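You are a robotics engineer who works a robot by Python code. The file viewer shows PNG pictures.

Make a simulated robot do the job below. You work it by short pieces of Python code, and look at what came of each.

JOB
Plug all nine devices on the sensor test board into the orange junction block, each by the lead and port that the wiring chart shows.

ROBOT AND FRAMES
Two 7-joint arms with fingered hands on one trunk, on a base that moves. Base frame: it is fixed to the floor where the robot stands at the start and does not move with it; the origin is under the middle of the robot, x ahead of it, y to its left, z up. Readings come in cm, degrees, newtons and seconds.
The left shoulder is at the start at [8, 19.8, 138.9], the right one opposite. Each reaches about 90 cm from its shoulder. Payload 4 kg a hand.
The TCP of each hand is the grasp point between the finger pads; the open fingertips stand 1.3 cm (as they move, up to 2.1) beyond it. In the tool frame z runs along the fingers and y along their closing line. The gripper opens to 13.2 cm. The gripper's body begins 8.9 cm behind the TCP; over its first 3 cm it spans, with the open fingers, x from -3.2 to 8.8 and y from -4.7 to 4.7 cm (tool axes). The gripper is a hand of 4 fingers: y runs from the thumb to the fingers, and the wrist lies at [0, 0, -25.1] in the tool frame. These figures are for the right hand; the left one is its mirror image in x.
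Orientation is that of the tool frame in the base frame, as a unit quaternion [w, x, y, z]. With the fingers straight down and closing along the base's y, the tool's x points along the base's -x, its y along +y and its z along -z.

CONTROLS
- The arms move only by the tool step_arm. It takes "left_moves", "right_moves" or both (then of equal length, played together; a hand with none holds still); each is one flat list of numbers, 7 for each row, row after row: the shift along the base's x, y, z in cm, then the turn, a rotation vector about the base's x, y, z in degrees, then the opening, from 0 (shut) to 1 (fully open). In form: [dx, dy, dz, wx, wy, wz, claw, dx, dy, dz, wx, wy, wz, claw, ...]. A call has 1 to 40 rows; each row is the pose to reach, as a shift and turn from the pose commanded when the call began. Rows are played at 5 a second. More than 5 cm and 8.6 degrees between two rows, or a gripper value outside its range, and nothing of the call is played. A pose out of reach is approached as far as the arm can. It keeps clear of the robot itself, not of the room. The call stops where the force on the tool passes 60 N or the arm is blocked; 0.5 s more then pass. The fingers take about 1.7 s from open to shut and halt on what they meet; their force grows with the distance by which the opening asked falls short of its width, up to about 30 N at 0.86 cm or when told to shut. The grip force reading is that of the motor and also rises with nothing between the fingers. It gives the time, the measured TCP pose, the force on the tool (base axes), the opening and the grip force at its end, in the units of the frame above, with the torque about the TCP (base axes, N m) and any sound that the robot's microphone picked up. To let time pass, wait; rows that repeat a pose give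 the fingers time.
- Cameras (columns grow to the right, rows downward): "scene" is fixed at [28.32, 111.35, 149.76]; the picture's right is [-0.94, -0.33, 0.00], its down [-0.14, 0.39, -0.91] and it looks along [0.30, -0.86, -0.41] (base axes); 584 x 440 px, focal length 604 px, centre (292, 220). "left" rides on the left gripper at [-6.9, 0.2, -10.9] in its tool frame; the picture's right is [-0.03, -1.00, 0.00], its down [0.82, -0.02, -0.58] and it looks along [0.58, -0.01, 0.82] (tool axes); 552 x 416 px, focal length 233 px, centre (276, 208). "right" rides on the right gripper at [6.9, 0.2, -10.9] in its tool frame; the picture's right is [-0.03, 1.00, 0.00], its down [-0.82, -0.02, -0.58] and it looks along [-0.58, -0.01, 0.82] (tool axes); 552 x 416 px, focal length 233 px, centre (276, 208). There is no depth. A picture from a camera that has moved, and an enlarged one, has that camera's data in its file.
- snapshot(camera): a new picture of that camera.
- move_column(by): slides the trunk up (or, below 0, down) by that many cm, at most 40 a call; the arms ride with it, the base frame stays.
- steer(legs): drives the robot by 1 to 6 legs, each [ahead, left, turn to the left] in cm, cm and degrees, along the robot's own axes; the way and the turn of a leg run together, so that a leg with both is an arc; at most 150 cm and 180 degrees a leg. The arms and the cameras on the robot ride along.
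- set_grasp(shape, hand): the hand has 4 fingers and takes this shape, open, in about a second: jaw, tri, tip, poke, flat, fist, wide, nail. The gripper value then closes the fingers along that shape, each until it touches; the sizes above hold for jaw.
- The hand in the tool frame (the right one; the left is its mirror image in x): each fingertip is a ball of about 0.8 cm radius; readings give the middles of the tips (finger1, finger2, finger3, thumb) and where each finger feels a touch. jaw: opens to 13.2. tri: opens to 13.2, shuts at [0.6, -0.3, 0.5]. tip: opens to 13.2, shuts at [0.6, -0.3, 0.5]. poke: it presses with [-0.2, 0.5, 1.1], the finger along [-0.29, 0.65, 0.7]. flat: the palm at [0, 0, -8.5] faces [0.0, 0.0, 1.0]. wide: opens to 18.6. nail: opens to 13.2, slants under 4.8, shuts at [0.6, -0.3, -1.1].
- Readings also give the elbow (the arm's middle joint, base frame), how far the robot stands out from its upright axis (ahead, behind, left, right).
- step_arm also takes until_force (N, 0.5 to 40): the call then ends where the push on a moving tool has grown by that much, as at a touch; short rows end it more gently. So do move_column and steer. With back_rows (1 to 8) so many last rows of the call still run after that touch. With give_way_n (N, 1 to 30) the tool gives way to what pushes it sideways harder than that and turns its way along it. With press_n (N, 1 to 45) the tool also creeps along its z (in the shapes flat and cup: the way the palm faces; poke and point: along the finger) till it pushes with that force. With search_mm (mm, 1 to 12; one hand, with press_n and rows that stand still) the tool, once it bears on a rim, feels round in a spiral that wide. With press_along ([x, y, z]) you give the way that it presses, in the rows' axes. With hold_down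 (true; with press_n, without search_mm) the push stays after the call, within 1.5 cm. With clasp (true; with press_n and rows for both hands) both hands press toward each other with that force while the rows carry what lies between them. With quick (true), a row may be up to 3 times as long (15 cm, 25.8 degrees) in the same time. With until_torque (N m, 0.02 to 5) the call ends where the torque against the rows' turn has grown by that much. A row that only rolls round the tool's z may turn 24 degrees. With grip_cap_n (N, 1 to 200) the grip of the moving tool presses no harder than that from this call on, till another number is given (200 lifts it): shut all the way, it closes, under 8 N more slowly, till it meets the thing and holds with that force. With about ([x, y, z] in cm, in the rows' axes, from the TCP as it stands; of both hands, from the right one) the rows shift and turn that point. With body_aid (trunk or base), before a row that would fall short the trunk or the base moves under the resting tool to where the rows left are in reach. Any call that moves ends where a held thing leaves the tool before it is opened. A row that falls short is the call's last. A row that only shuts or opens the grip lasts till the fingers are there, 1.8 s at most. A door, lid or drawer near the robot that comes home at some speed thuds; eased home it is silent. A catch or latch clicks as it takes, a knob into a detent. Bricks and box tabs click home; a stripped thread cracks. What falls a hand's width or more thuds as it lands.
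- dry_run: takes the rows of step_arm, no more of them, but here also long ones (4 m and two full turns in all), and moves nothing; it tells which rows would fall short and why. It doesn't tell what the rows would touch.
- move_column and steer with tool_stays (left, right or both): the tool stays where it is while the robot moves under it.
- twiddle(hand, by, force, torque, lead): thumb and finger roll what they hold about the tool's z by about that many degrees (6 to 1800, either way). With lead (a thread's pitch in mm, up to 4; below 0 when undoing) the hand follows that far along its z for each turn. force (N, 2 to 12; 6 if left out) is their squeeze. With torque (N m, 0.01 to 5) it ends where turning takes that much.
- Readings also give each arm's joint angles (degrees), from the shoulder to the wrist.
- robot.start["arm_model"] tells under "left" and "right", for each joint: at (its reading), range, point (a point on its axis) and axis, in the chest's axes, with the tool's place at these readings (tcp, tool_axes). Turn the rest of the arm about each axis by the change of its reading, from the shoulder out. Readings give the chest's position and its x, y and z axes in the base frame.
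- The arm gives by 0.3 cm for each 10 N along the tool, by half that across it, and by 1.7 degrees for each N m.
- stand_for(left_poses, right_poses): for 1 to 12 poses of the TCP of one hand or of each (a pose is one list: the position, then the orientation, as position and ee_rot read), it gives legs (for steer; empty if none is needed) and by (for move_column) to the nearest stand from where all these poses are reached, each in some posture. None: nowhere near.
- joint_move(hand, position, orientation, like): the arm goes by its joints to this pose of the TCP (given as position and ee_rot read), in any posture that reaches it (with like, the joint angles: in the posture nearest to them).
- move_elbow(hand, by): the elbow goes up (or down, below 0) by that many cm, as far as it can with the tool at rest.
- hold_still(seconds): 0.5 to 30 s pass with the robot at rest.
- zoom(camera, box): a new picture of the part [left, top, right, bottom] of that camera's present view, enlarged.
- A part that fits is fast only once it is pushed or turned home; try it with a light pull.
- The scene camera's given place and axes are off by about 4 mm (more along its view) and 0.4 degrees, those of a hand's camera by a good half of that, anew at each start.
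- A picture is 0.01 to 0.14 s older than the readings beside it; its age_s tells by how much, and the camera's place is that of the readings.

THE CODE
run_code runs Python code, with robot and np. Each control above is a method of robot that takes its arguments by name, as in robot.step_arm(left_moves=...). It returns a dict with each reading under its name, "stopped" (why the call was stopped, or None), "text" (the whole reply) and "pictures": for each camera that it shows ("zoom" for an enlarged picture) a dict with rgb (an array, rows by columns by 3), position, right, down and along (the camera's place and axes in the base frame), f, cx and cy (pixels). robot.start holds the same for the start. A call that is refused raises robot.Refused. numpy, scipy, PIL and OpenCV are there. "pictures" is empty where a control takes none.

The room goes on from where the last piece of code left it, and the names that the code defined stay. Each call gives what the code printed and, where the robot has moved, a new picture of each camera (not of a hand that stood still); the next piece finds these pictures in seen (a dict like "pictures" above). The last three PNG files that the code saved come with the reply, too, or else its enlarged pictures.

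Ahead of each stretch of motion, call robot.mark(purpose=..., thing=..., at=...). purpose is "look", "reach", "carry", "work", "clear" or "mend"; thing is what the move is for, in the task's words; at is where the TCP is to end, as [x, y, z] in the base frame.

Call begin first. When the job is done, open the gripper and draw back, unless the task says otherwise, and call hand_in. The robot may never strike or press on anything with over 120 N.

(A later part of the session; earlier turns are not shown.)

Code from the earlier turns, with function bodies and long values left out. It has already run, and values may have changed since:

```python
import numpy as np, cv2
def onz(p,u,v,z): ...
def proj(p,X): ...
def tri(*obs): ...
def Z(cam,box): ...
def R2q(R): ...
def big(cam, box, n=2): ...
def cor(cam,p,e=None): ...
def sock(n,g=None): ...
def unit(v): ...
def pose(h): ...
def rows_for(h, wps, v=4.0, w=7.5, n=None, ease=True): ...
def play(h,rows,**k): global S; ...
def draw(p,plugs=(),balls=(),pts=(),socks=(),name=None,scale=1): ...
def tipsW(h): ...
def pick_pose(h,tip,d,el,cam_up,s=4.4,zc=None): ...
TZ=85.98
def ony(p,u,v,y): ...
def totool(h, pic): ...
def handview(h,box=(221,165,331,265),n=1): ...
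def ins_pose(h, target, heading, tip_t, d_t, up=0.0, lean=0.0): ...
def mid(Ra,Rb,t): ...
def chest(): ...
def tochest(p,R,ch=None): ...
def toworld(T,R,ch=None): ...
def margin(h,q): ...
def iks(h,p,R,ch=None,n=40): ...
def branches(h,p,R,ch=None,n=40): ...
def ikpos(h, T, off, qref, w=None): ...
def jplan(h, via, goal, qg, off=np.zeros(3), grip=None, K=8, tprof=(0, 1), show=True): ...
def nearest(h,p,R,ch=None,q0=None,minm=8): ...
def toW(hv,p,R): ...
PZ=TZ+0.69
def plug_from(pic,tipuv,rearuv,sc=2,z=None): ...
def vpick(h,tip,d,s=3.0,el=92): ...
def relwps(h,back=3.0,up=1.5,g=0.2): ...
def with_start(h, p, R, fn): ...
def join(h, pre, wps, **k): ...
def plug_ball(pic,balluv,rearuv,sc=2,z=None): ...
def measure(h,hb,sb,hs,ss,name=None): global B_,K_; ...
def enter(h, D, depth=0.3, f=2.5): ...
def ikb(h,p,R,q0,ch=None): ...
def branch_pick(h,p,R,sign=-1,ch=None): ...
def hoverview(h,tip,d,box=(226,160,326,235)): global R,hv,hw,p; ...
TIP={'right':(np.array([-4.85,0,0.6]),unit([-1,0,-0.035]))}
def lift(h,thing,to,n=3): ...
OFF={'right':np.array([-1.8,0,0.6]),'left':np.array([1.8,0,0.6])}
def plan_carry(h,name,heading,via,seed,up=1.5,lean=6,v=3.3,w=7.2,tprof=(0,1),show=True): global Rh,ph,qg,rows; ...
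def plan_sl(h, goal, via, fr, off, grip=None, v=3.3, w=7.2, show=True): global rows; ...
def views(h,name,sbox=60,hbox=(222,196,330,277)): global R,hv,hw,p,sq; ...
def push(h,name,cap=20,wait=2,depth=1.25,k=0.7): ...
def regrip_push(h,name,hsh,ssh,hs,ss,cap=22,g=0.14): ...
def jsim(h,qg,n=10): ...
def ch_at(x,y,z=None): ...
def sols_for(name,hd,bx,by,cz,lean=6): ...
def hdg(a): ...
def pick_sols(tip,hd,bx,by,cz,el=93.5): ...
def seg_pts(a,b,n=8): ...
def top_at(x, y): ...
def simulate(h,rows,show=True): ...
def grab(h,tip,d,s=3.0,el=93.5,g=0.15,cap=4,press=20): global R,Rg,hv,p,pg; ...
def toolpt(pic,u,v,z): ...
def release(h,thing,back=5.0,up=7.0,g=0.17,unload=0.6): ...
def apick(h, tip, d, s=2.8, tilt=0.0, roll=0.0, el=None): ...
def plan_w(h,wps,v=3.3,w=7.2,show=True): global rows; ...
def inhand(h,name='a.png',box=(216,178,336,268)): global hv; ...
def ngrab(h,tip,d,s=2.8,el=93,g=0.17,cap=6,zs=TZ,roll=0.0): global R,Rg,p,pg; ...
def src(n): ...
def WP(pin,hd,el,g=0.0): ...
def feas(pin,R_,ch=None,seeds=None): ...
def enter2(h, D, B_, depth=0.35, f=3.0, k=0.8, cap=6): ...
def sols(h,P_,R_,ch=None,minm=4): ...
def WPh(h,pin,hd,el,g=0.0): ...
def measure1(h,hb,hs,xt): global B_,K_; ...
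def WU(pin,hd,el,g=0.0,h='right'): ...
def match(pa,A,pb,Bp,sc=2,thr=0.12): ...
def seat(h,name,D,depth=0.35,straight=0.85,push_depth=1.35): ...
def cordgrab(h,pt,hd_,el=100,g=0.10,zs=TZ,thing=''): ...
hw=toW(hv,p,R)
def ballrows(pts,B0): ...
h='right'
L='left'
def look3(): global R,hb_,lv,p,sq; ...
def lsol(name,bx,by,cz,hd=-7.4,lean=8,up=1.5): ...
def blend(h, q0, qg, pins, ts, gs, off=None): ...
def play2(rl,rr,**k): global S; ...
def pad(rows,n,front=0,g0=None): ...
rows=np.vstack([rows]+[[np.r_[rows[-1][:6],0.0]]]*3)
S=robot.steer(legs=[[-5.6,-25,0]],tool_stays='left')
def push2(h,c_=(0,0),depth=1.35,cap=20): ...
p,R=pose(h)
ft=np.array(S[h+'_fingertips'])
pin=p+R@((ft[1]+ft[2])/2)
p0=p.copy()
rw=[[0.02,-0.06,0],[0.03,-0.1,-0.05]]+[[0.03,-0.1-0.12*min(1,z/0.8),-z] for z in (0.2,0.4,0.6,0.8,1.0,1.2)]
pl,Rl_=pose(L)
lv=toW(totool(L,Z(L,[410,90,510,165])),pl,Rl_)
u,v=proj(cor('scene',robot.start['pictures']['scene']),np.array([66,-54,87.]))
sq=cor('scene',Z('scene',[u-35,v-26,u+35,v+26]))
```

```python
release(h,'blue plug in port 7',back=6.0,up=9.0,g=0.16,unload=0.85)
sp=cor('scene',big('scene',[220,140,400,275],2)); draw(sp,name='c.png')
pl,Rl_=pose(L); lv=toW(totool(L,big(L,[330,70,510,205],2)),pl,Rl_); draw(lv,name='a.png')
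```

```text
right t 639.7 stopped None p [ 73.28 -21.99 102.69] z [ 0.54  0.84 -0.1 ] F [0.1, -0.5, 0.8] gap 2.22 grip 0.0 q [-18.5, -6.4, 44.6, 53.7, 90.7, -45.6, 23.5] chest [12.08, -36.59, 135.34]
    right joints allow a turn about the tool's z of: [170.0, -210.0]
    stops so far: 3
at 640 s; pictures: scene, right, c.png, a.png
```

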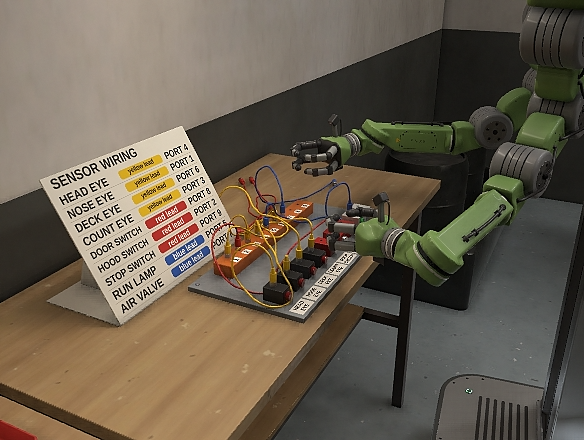

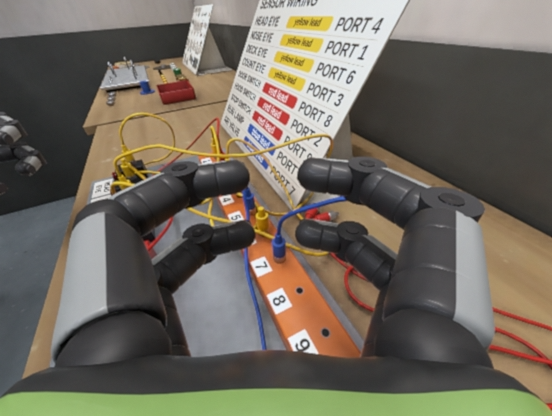

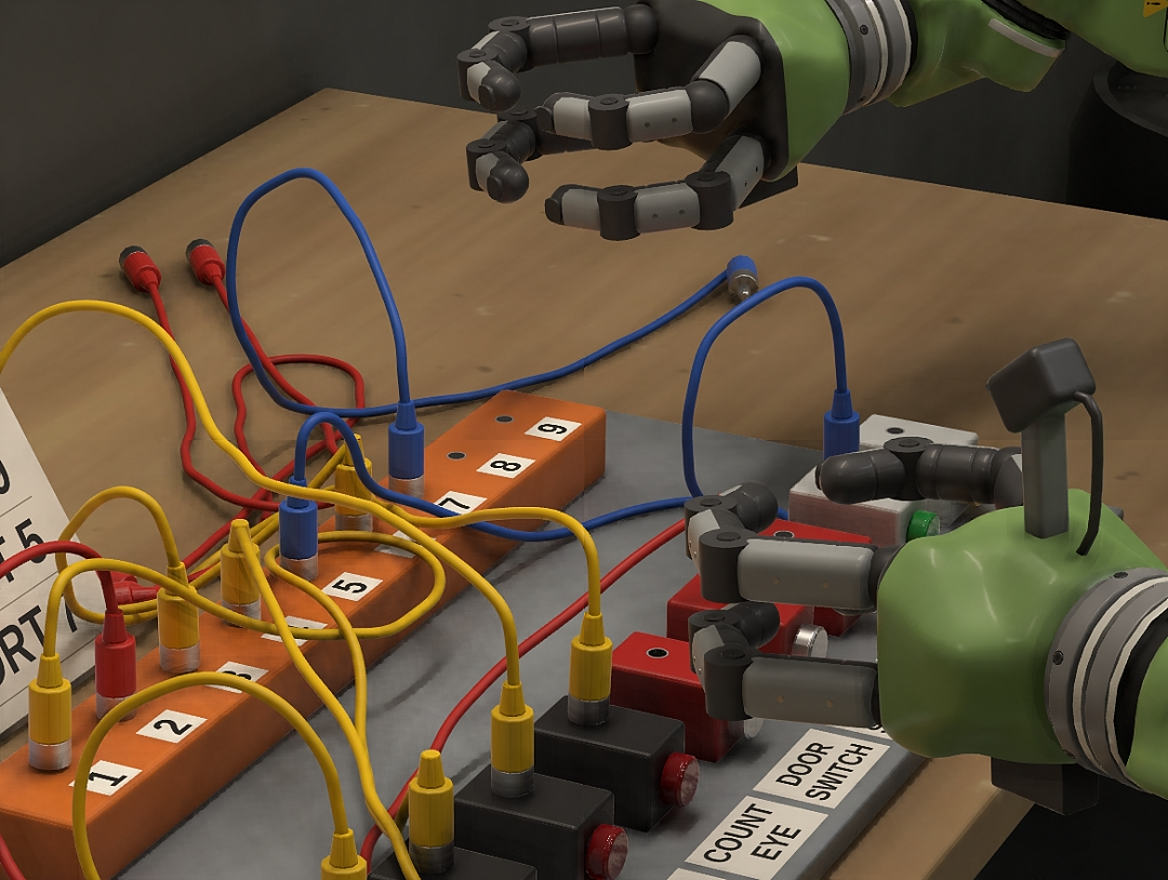

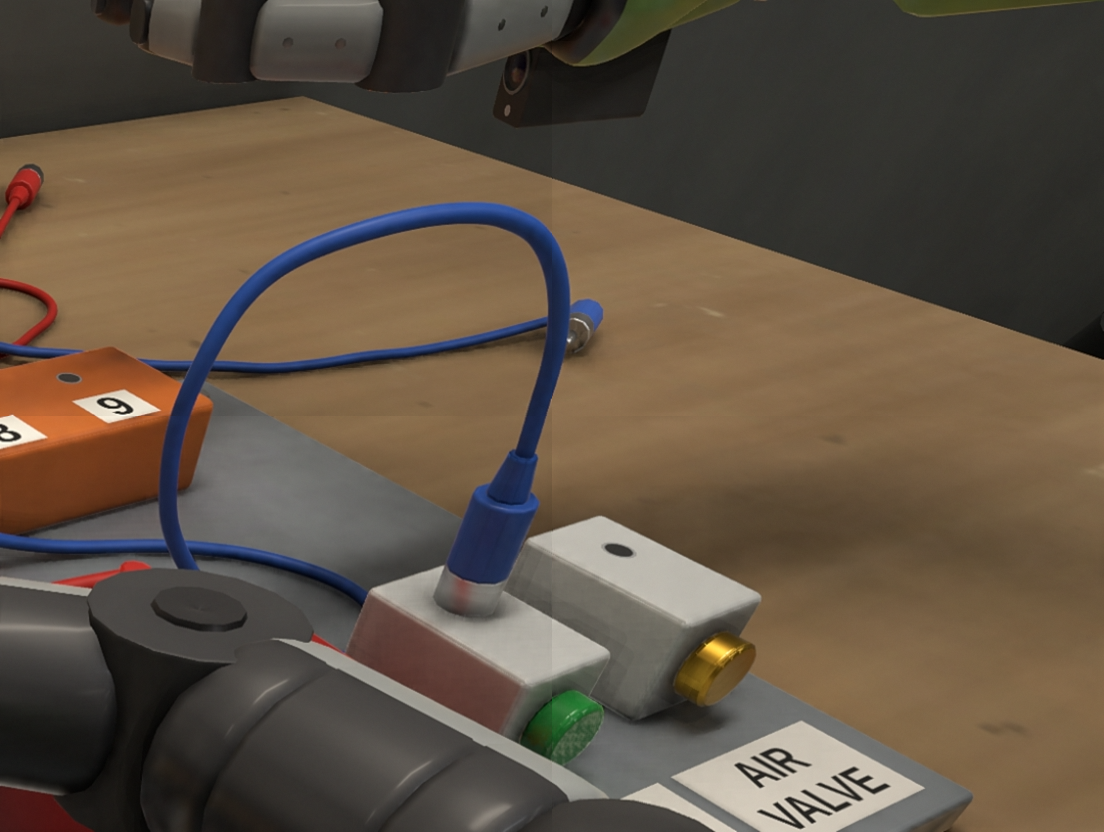

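```python
u,v=proj(sp,np.array([72,-54,87.]));
s0=cor('scene',robot.start['pictures']['scene']); u,v=proj(s0,onz(sp,742,280,86.7))
sq=cor('scene',Z('scene',[u-20,v-15,u+20,v+15])); draw(sq,name='b.png',scale=2)
print(tri((sp,745,293),(lv,572,342)), onz(sp,745,293,86.7), onz(sp,738,266,86.7),onz(sp,700,298,86.5),onz(sp,640,337,86.3),onz(sp,580,365,86.2),onz(sp,500,388,86.2))
for hd in (135,140,145,170):
    P_,R_,_=WU((72,-52,92),hd,105); print(hd,[np.round(q).astype(int).tolist() for q in sols(h,P_,R_,minm=0)])
```

```text
(array([ 72.41, -53.02,  86.41]), [0.05, 0.05]) [ 72.19 -52.13  86.7 ] [ 73.48 -55.49  86.7 ] [ 74.09 -51.32  86.5 ] [ 75.35 -46.16  86.3 ] [ 76.9  -42.24  86.2 ] [ 79.32 -38.48  86.2 ]
135 []
140 [[-8, 5, 67, 23, 21, -102, 170]]
145 [[-8, 5, 60, 33, 23, -105, 166], [-8, 5, 78, 5, 17, -92, 162]]
170 [[-6, 2, 60, 37, 28, -103, 138], [-6, 1, 80, 9, 22, -90, 133]]
at 640 s; pictures: b.png
```

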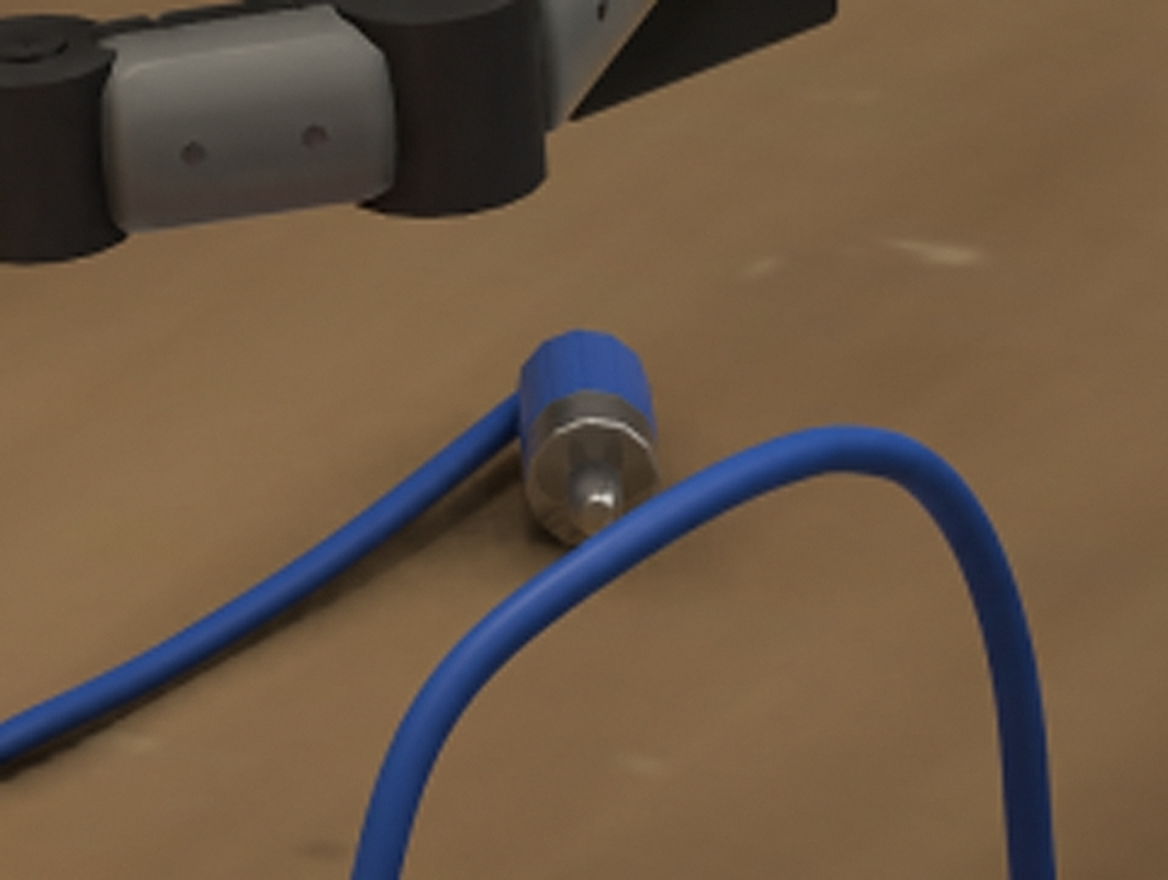

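```python
pc=np.array([74.6,-49.2,86.7]); Pc,Rc_,_=WU(pc+[0,0,4],260,100); qg=sols(h,Pc,Rc_)[0]; q0=np.array(S['right_joint angles'],float); print(qg)
wr=blend(h,q0,qg,[(73,-30,102),(74,-39,99.5),(74.5,-46.5,95)],(0.25,0.55,0.85),(0.15,0.13,0.11))+[(Pc,Rc_,0.11)]
robot.mark(purpose='reach',thing="blue lead's cord, to turn its free plug",at=list(map(float,Pc-[0,0,4])))
if plan_w(h,wr,v=3.3,w=7):
    play(h,rows)
    p,R=pose(h); rv=toW(totool(h,big(h,[176,130,376,290],2)),p,R); draw(rv,name='a.png',pts=[pc-[0,0,0.3]])
```

```text
[  -4.83   24.91   40.48   28.04   45.67 -110.66   51.16]
3 [ 73.5 -28.1 103.4] wrist [ 60. -49. 110.] elb [ 30. -54. 109.] [-11 -11  53  57  80 -61  30] 
6 [ 74.5 -36.1 100.8] wrist [ 62. -53. 114.] elb [ 32. -55. 111.] [ -4 -10  60  54  68 -80  38] 
9 [ 74.9 -42.   97.1] wrist [ 66. -55. 117.] elb [ 36. -56. 113.] [ -2  -1  61  44  59 -97  46] 
12 [ 75.  -46.1  92.4] wrist [ 72. -53. 116.] elb [ 41. -55. 116.] [  -4   15   53   29   49 -107   49] 
14 [ 74.9 -47.3  89.9] wrist [ 74. -52. 115.] elb [ 44. -54. 117.] [  -5   24   44   23   44 -108   50] 
14 rows every row is in reach
right t 642.8 stopped None p [ 74.89 -47.16  89.71] z [ 0.03  0.17 -0.98] F [0.4, 0.2, 0.0] gap 1.51 grip 0.0 q [-5.0, 23.4, 45.4, 22.9, 44.3, -107.8, 49.4] chest [12.17, -36.75, 135.52]
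    right joints allow a turn about the tool's z of: [120.0, -230.0]
    stops so far: 3
at 643 s; pictures: scene, right, a.png
```

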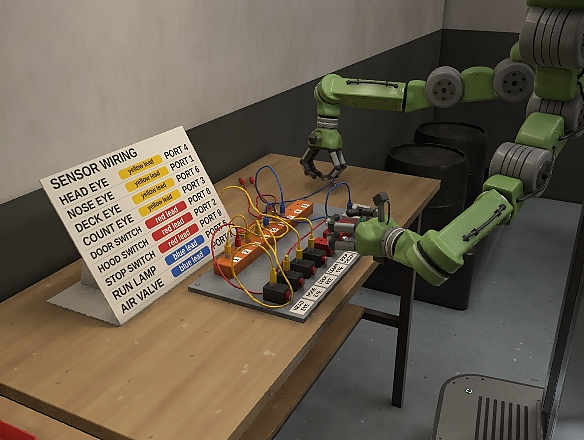

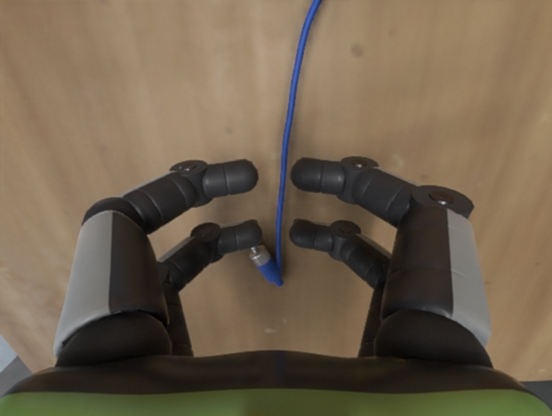

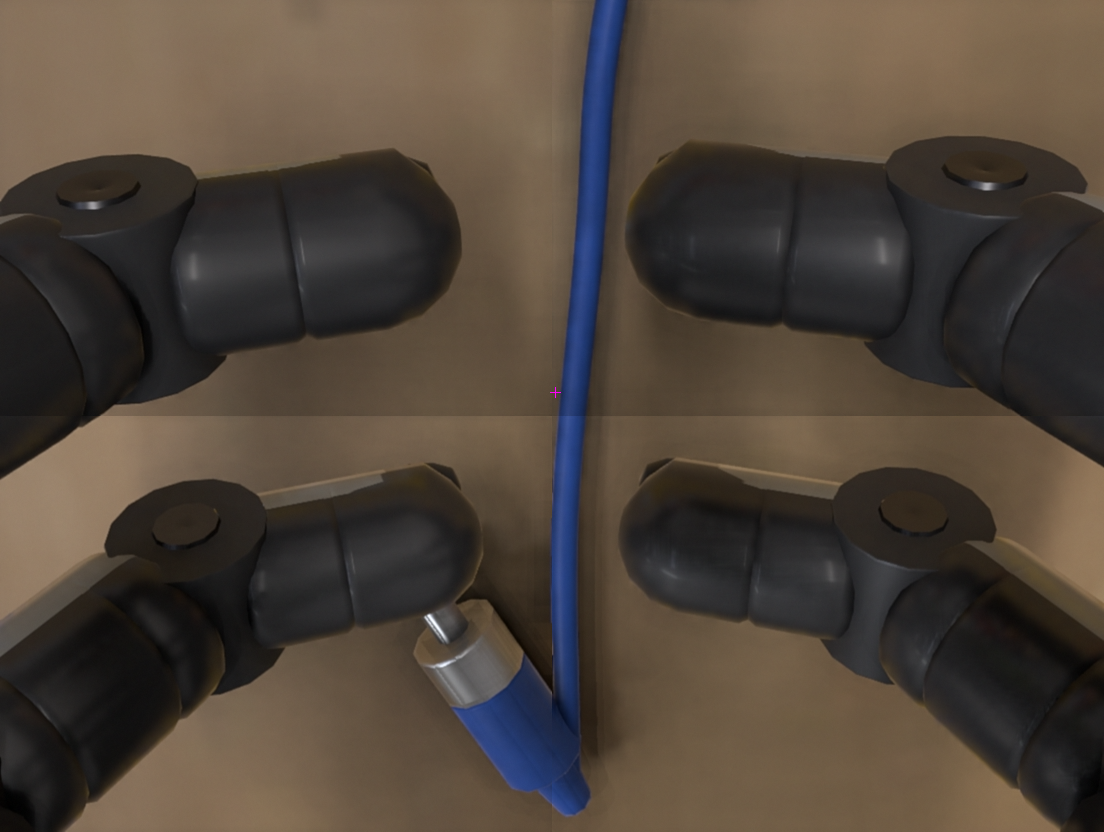

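```python
pt=onz(rv,572,400,86.45); print(pt,onz(rv,575,805,86.7),onz(rv,432,615,86.7))
if cordgrab(h,pt,260,el=100,g=0.10):
    robot.mark(purpose='carry',thing="blue lead's free plug, laid straight by its cord",at=[75.5,-45.5,86.5])
    wr=[WU((74.5,-50,90.5),260,103),WU((73.6,-53,95.5),258,115),WU((73,-54.5,99),256,125)]
    if plan_w(h,wr,v=2.0,w=6,show=False):
        play(h,rows); print(S[h+'_fingertips'])
        u,v=proj(s0,np.array([73,-56,92.])); sq=cor('scene',Z('scene',[u-35,v-26,u+35,v+26])); draw(sq,name='b.png',scale=2)
        p,R=pose(h); rv=toW(totool(h,Z(h,[196,200,356,320])),p,R); draw(rv,name='a.png',scale=2)
```

```text
[ 74.8  -49.33  86.45] [ 73.55 -56.28  86.7 ] [ 72.15 -52.26  86.7 ]
2 rows every row is in reach
right t 643.6 stopped None p [ 75.26 -47.49  86.3 ] z [ 0.03  0.17 -0.98] F [0.3, -0.4, 0.5] gap 1.35 grip 0.1 q [-4.8, 26.5, 38.4, 22.0, 41.3, -101.4, 45.8] chest [12.16, -36.77, 135.52]
    right joints allow a turn about the tool's z of: [130.0, -220.0]
    stops so far: 3
right t 645.9 stopped None p [ 75.24 -47.5   86.08] z [ 0.03  0.17 -0.98] F [0.4, 0.1, 3.3] gap 0.0 grip 8.0 q [-4.8, 26.5, 37.9, 22.1, 40.9, -100.8, 45.6] chest [12.09, -36.74, 135.58]
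    right_touch: [-, [-2.31, 0.13, -0.2], [-2.24, -0.08, -0.18], -]
    right joints allow a turn about the tool's z of: [130.0, -220.0]
    stops so far: 3
[ 0.1  -0.11  0.12] [[1.79, 0.51, -0.89], [-1.82, 0.69, -0.97], [-1.83, -0.77, -1.05], [1.82, -0.63, -0.94]]
9 rows every row is in reach
right t 648.3 stopped None p [ 73.4  -52.45  98.99] z [ 0.14  0.55 -0.82] F [-0.9, 0.2, -0.3] gap 0.0 grip 7.9 q [11.3, 9.6, 66.1, 23.8, 75.1, -118.2, 47.3] chest [12.11, -36.91, 135.43]
    right joints allow a turn about the tool's z of: [130.0, -240.0]
    stops so far: 3
[[1.79, 0.51, -0.89], [-1.75, 0.66, -0.86], [-1.79, -0.75, -0.91], [1.82, -0.63, -0.94]]
at 649 s; pictures: scene, right, b.png, a.png
```

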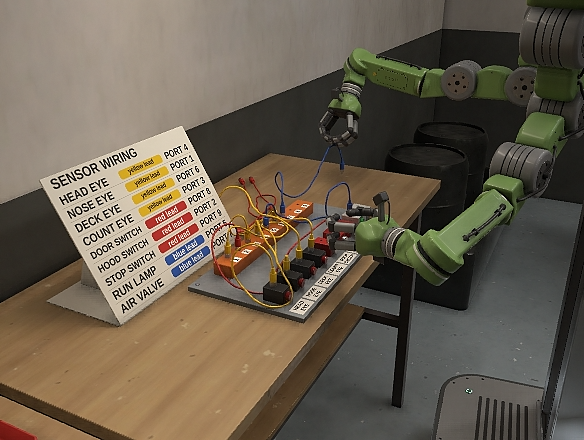

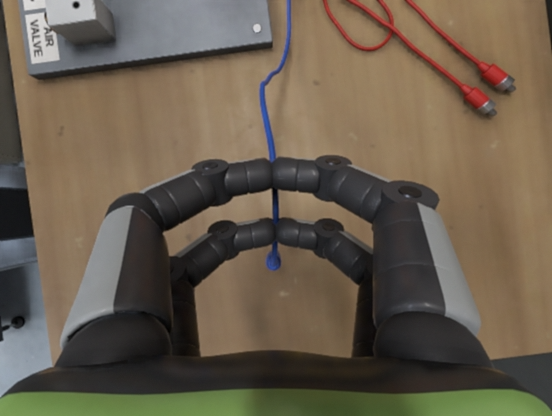

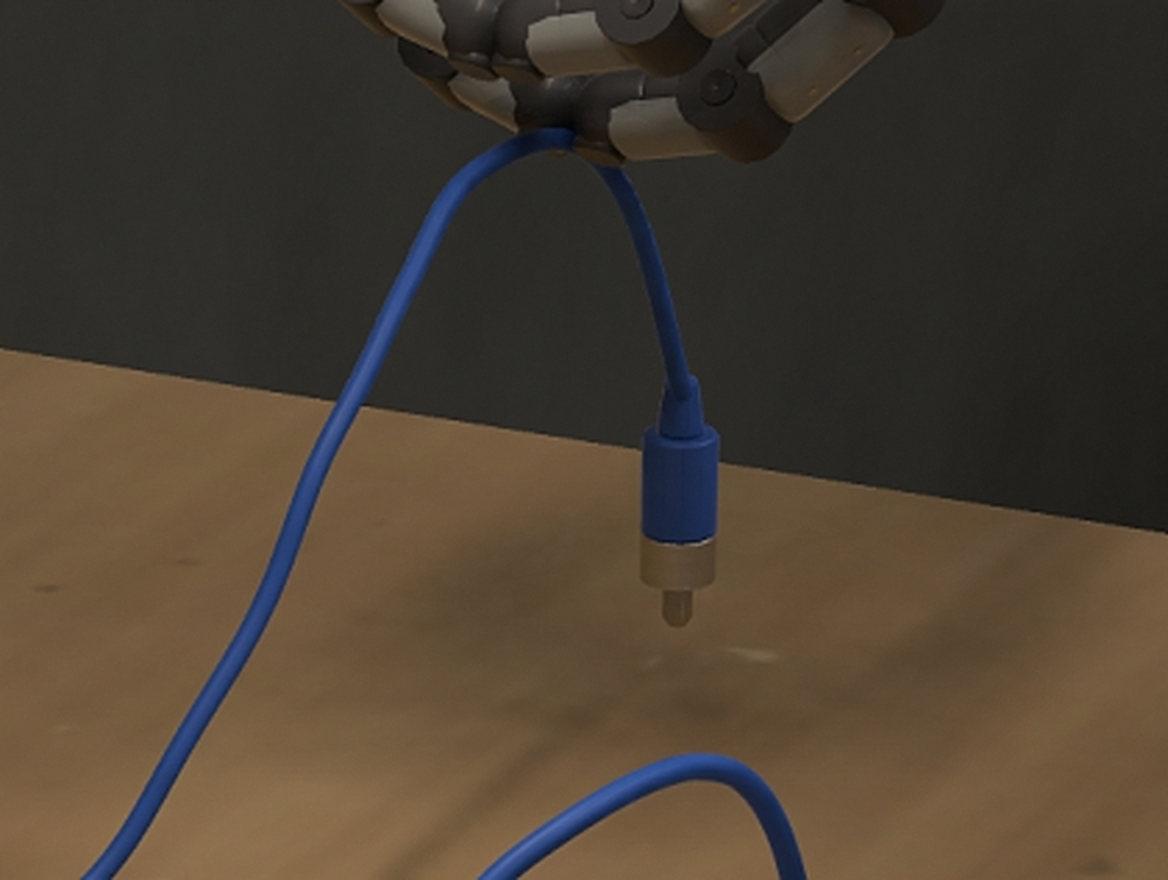

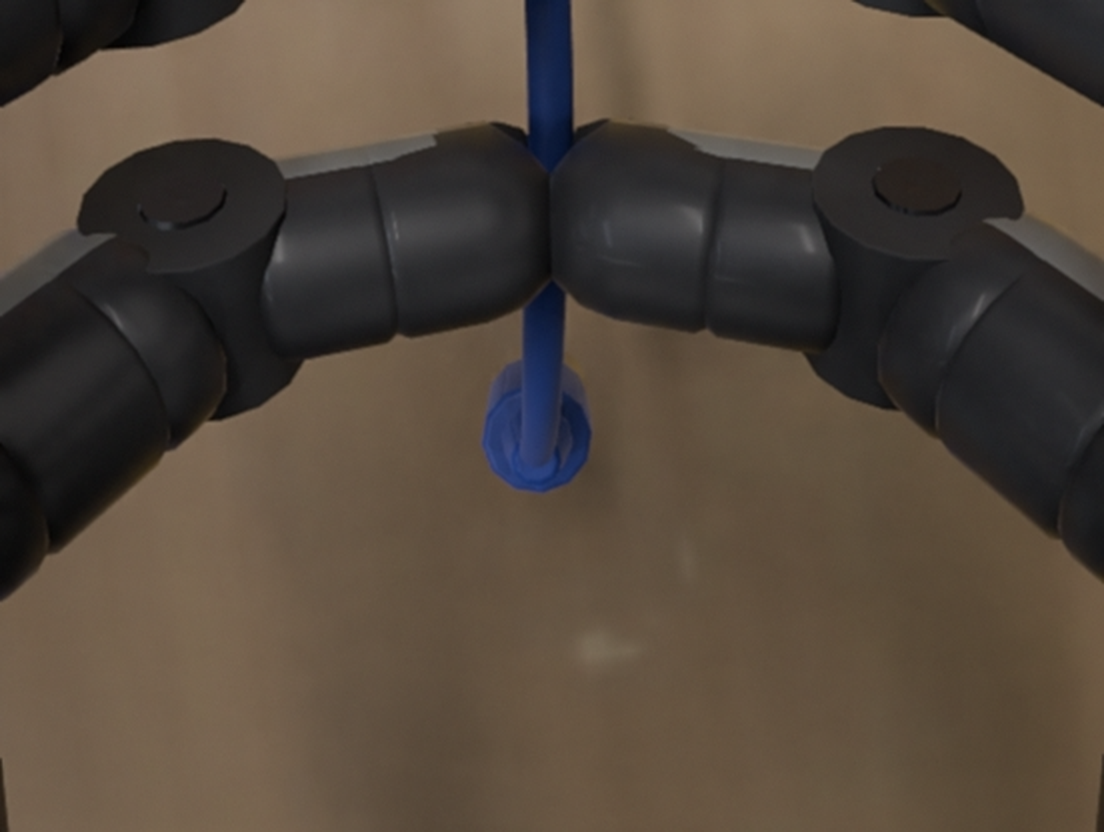

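```python
Bt,e=tri((sq,677/2,612/2),(rv,539/2,395/2)); print(Bt,e)
dz=Bt[2]-0.27-TZ; pin=p+R@OFF[h]; print(pin,dz)
dirv=np.array([np.cos(np.radians(76)),np.sin(np.radians(76)),0])
end=np.array([Bt[0],Bt[1],0])+dirv*13.0; end[2]=87.05
a=pin+dirv*0.6-[0,0,dz-0.1]; b=a+dirv*2.6-[0,0,1.6]; c=a+(end-a)*0.8; c[2]=89.8
wr=[WU(a,256,124),WU(b,256,119),WU(c,256,108),WU(end,256,100)]
if plan_w(h,wr,v=1.7,w=5,show=False):
    play(h,rows)
    p,R=pose(h); rv=toW(totool(h,Z(h,[196,220,356,340])),p,R); draw(rv,name='a.png',scale=2)
    sq=cor('scene',Z('scene',[u-35,v-16,u+35,v+36])); draw(sq,name='b.png',scale=2)
```

```text
[ 71.7  -57.89  88.27] [0.05, 0.05]
[ 72.9  -54.49  98.86] 2.024658092946865
11 rows every row is in reach
right t 653.5 stopped None p [ 75.42 -43.27  86.33] z [ 0.04  0.17 -0.98] F [0.0, -1.0, -0.6] gap 0.0 grip 8.3 q [-9.3, 28.5, 38.6, 18.0, 39.1, -97.4, 52.0] chest [12.16, -36.56, 135.56]
    right joints allow a turn about the tool's z of: [120.0, -230.0]
    stops so far: 3
at 654 s; pictures: scene, right, a.png, b.png
```

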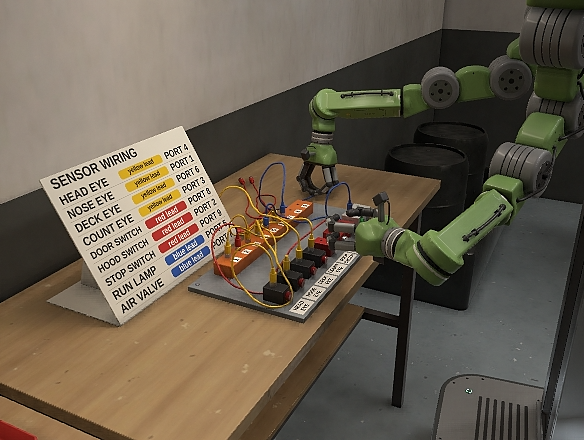

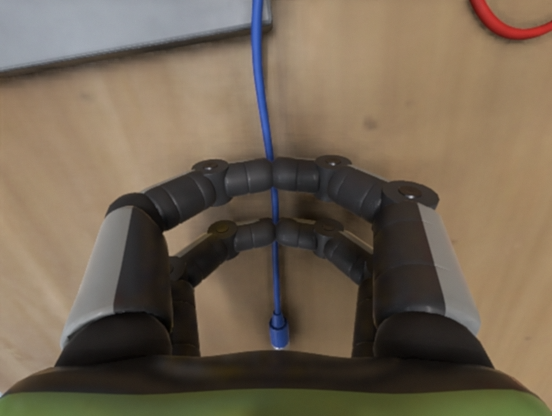

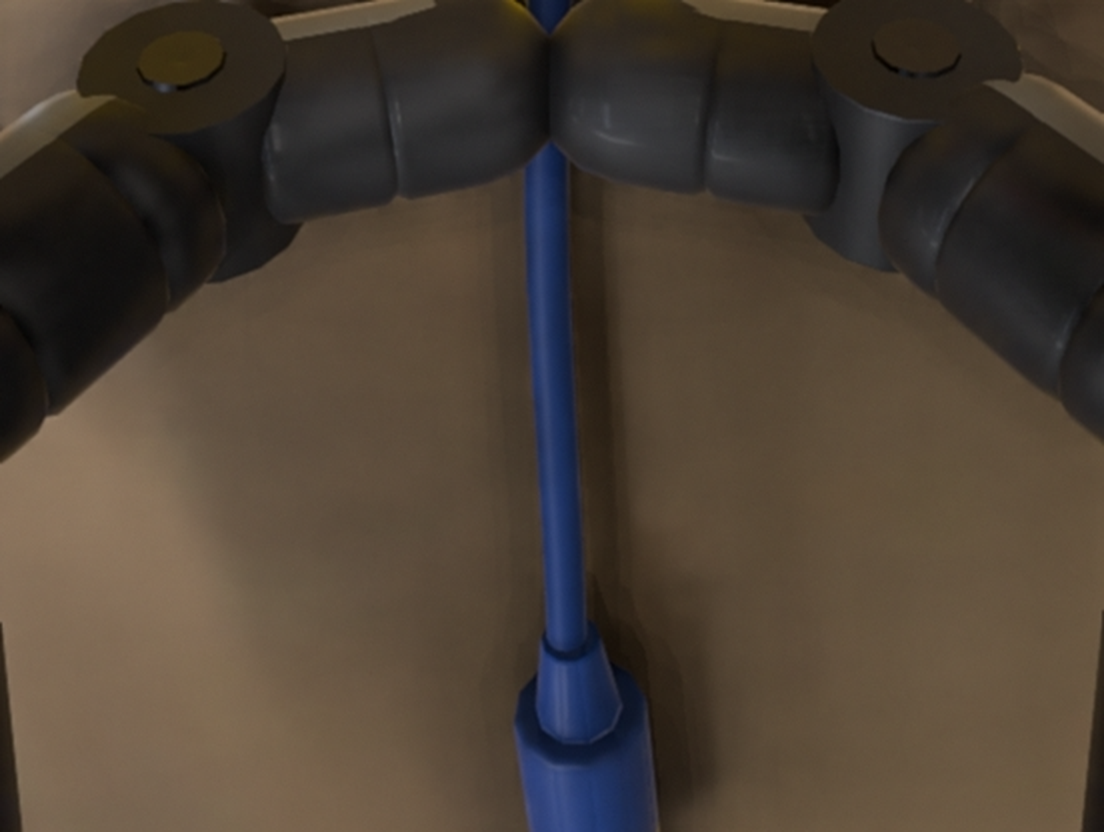

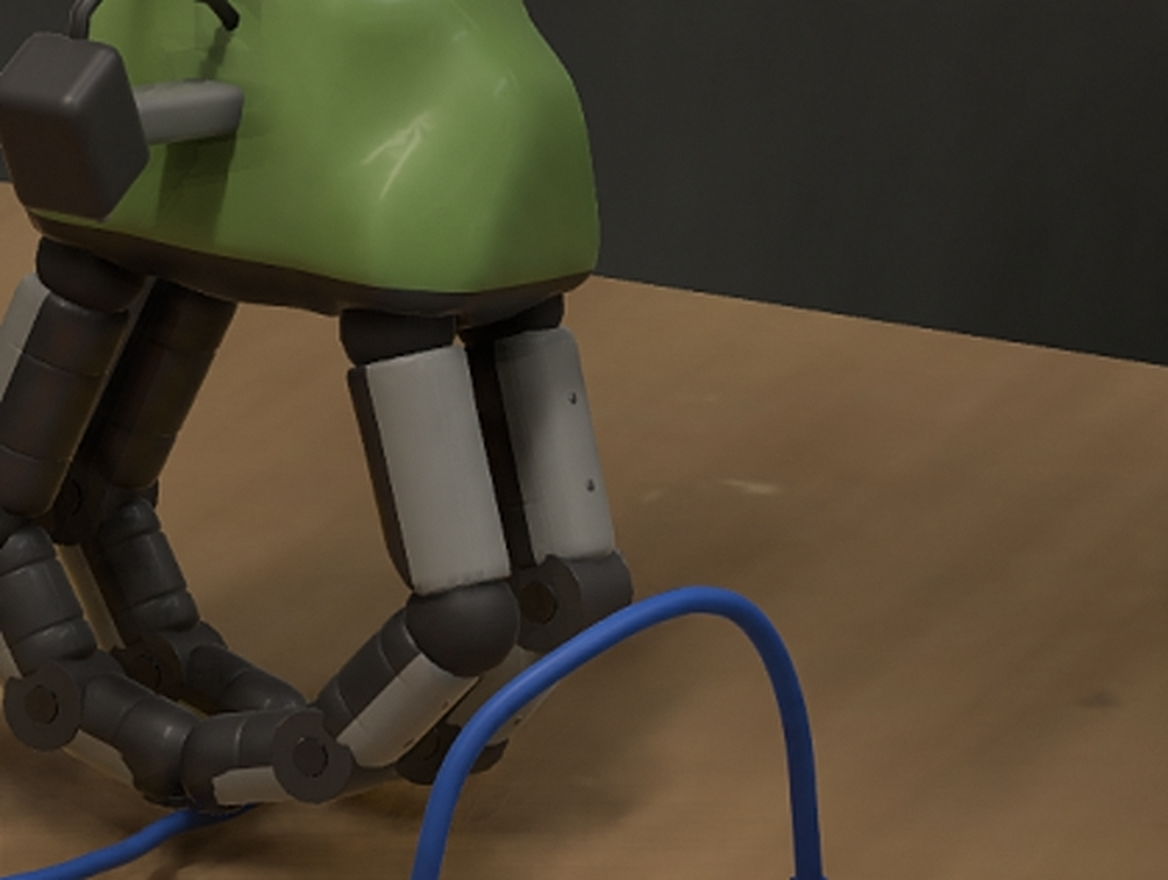

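```python
r_=onz(rv,567/2,640/2,PZ); m_=onz(rv,590/2,820/2,PZ); db=unit(m_-r_); tb=r_+db*4.78; print(r_,tb,np.degrees(np.arctan2(db[1],db[0])))
pg,Rg=apick(h,tb,db,2.85,el=95)
robot.mark(purpose='reach',thing='blue plug for AIR VALVE',at=list(map(float,pg)))
rows=rows_for(h,[(p+[0,0,1.8],R,0.15),((p+pg)/2+[0,0,2.9],mid(R,Rg,0.5),0.15),(pg+[0,0,3],Rg,0.15)],v=2.0,w=5)
play(h,np.vstack([[[0,0,0,0,0,0,0.08],[0,0,0,0,0,0,0.15]],np.c_[rows[:,:6],np.full(len(rows),0.15)]]))
hoverview(h,tb,db,box=(216,165,336,255))
```

```text
[ 73.36 -51.54  86.67] [ 72.53 -56.25  86.67] -99.90890178424715
right t 657.2 stopped None p [ 73.34 -51.7   88.68] z [ 0.02  0.09 -1.  ] F [0.8, 0.1, 0.1] gap 1.86 grip 0.2 q [-2.7, 18.1, 51.1, 22.3, 40.5, -109.6, 47.9] chest [12.11, -36.69, 135.22]
    right joints allow a turn about the tool's z of: [130.0, -230.0]
    stops so far: 3
at 657 s; pictures: scene, right, a.png
```

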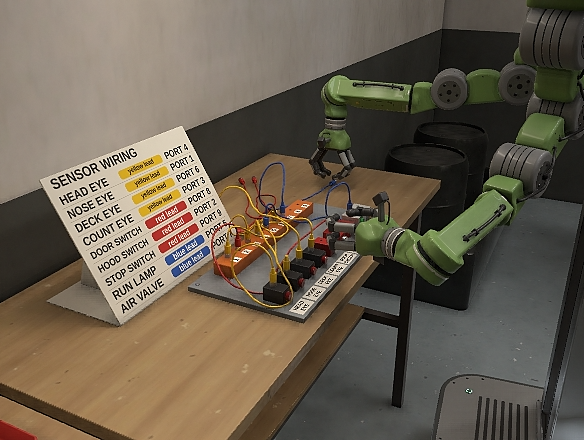

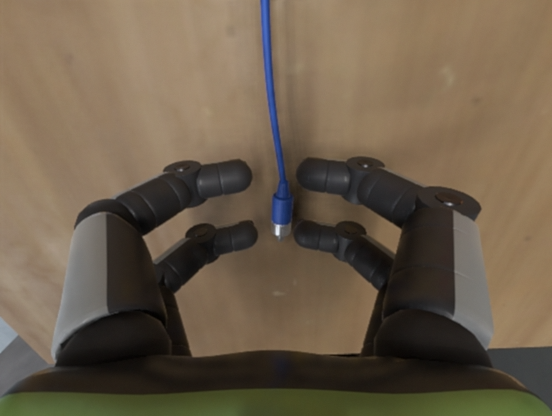

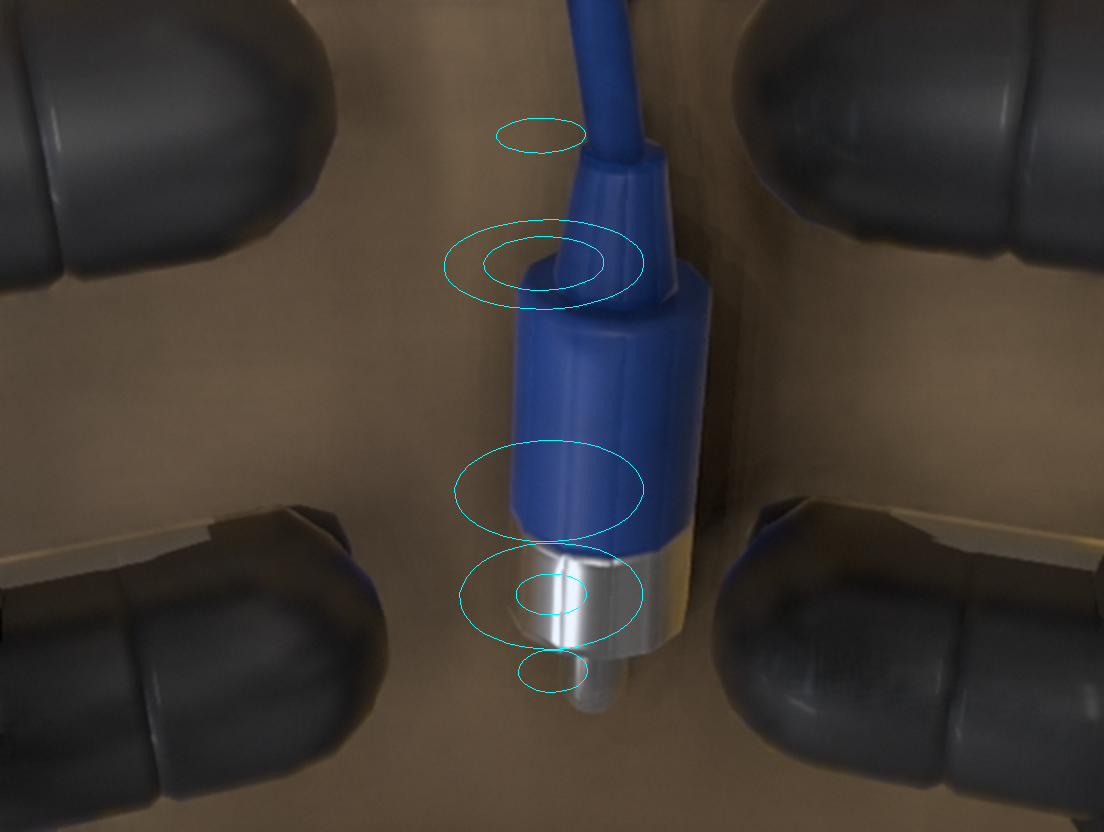

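```python
tb,db=plug_ball(hw,(597,683),(622,154))
if ngrab(h,tb,db,s=2.85,el=94,g=0.15):
    lift(h,'blue plug to AIR VALVE','AIR')
    TIP[h]=(np.array([-4.55,0.0,-1.28]),unit([-1,0.02,-0.05]))
    goal=ins_pose(h,sock('AIR'),72,*TIP[h],up=1.5,lean=6.5); qg=sols(h,*goal)[0]; q0=np.array(S['right_joint angles'],float); print(qg,goal[1][:,2])
    wr=blend(h,q0,qg,[(72,-52,94),(68,-46.5,97.5),(63.5,-39,98)],(0.15,0.45,0.8),(0,0,0))+[(goal[0]+[0.2,-1.8,2.2],goal[1],0),(goal[0],goal[1],0)]
    print(plan_w(h,wr,v=3.0,w=7))
```

```text
len 4.76 tip [ 72.84 -56.44  86.67] heading -102.5
right t 658.1 stopped None p [ 73.91 -51.73  86.21] z [ 0.01  0.06 -1.  ] F [-0.1, -0.2, 0.1] gap 1.86 grip 0.1 q [-3.3, 22.8, 44.1, 20.3, 36.4, -104.6, 48.5] chest [12.14, -36.67, 135.22]
    right joints allow a turn about the tool's z of: [120.0, -220.0]
    stops so far: 3
right t 661.3 stopped None p [ 73.78 -51.7   85.73] z [ 0.01  0.06 -1.  ] F [0.2, -1.3, 2.5] gap 0.21 grip 6.1 q [-3.3, 23.0, 43.3, 20.4, 35.9, -103.6, 48.1] chest [12.08, -36.67, 135.23]
    right_touch: [-, [-1.94, 0.76, -1.01], [-1.83, -0.85, -0.95], -]
    right joints allow a turn about the tool's z of: [120.0, -220.0]
    stops so far: 3
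at [-0.08  0.13  0.  ] [[1.8, 0.54, -1.04], [-1.81, 1.26, -1.08], [-1.73, -1.33, -1.1], [1.82, -0.77, -0.94]]
right t 662.3 stopped None p [ 73.75 -51.88  88.14] z [ 0.01  0.06 -1.  ] F [0.7, -0.1, 0.2] gap 0.18 grip 6.3 q [-3.2, 21.0, 48.6, 20.3, 38.1, -108.1, 50.3] chest [12.1, -36.67, 135.22]
    right_touch: [-, [-1.88, 0.71, -1.11], [-1.86, -0.64, -1.11], -]
    right joints allow a turn about the tool's z of: [120.0, -230.0]
    stops so far: 3
[ -6.86 -25.62  53.09  52.07 112.48 -76.43  12.79] [ 0.31  0.95 -0.06]
3 [ 72.6 -50.2  93.3] wrist [ 68. -57. 117.] elb [ 38. -57. 116.] [   1    3   66   31   51 -109   48] 
6 [ 69.9 -46.5  97.1] wrist [ 62. -60. 117.] elb [ 31. -57. 113.] [   5  -17   75   45   66 -101   40] 
9 [ 66.7 -42.   98.8] wrist [ 56. -61. 112.] elb [ 26. -57. 111.] [  7 -29  74  54  82 -91  29] 
12 [ 63.2 -36.4  99.4] wrist [ 53. -59. 105.] elb [ 23. -57. 109.] [  4 -34  67  56 101 -83  19] 
15 [ 60.5 -29.2  97.3] wrist [ 53. -53.  99.] elb [ 23. -56. 108.] [ -6 -28  59  49 113 -78  14] 
16 [ 60.4 -28.5  96.2] wrist [ 53. -52.  98.] elb [ 24. -56. 108.] [ -7 -27  57  48 113 -76  11] 
16 rows every row is in reach
True
at 662 s; pictures: scene, right, a.png
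```

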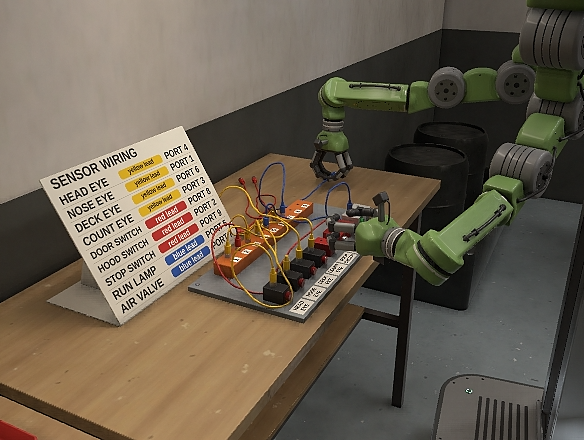

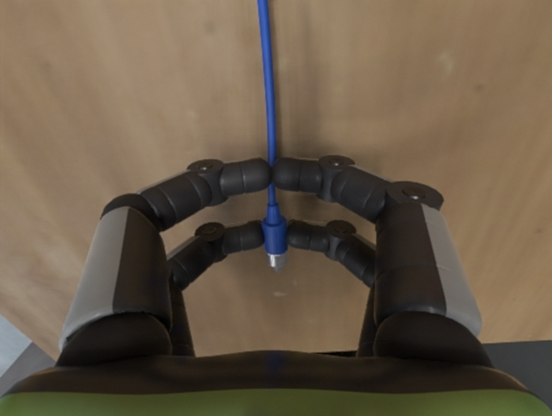

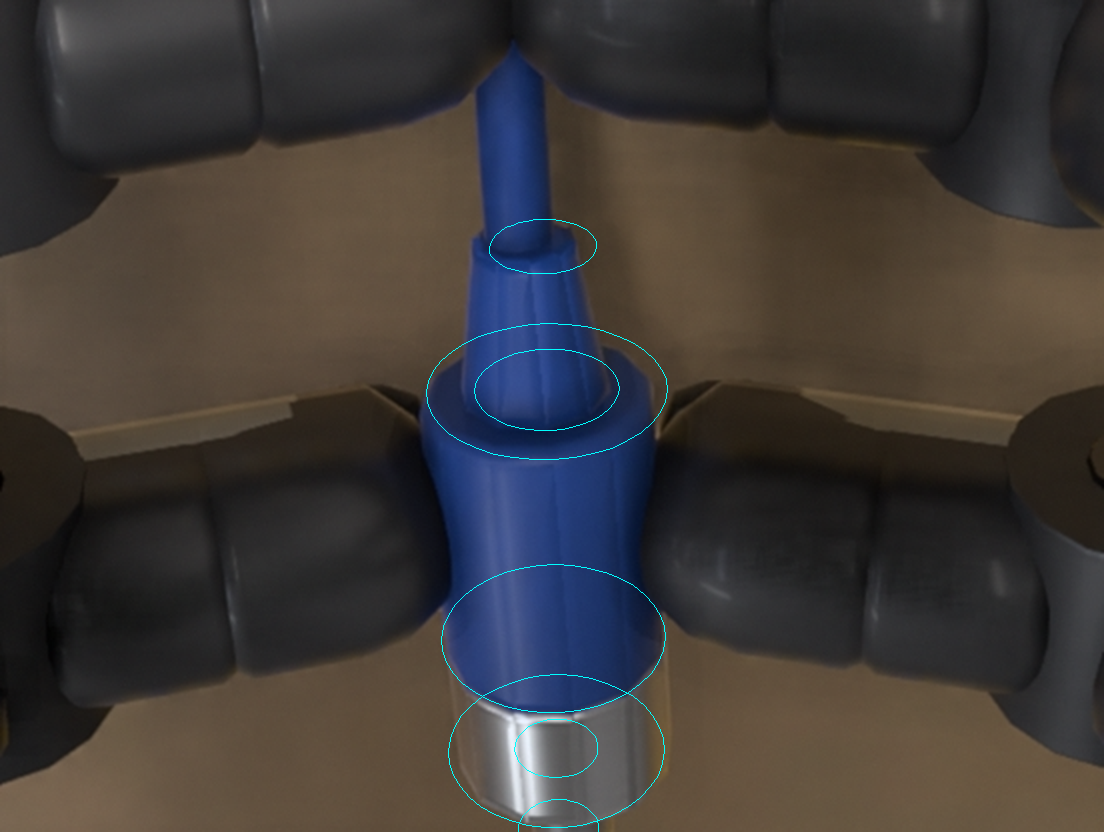

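```python
play(h,rows)
views(h,'AIR',sbox=50,hbox=(218,205,334,292))
sp=cor('scene',big('scene',[220,140,400,275],2)); draw(sp,name='c.png')
```

```text
right t 665.9 stopped None p [ 60.48 -28.44  96.33] z [ 0.31  0.95 -0.06] F [-0.4, -0.5, -1.2] gap 0.19 grip 6.3 q [-7.3, -26.9, 56.7, 48.8, 112.9, -76.1, 11.7] chest [12.12, -36.68, 135.33]
    right_touch: [-, [-1.96, 0.68, -1.16], [-1.81, -0.66, -1.14], -]
    right joints allow a turn about the tool's z of: [170.0, -190.0]
    stops so far: 3
at 666 s; pictures: scene, right, a.png, b.png, c.png
```

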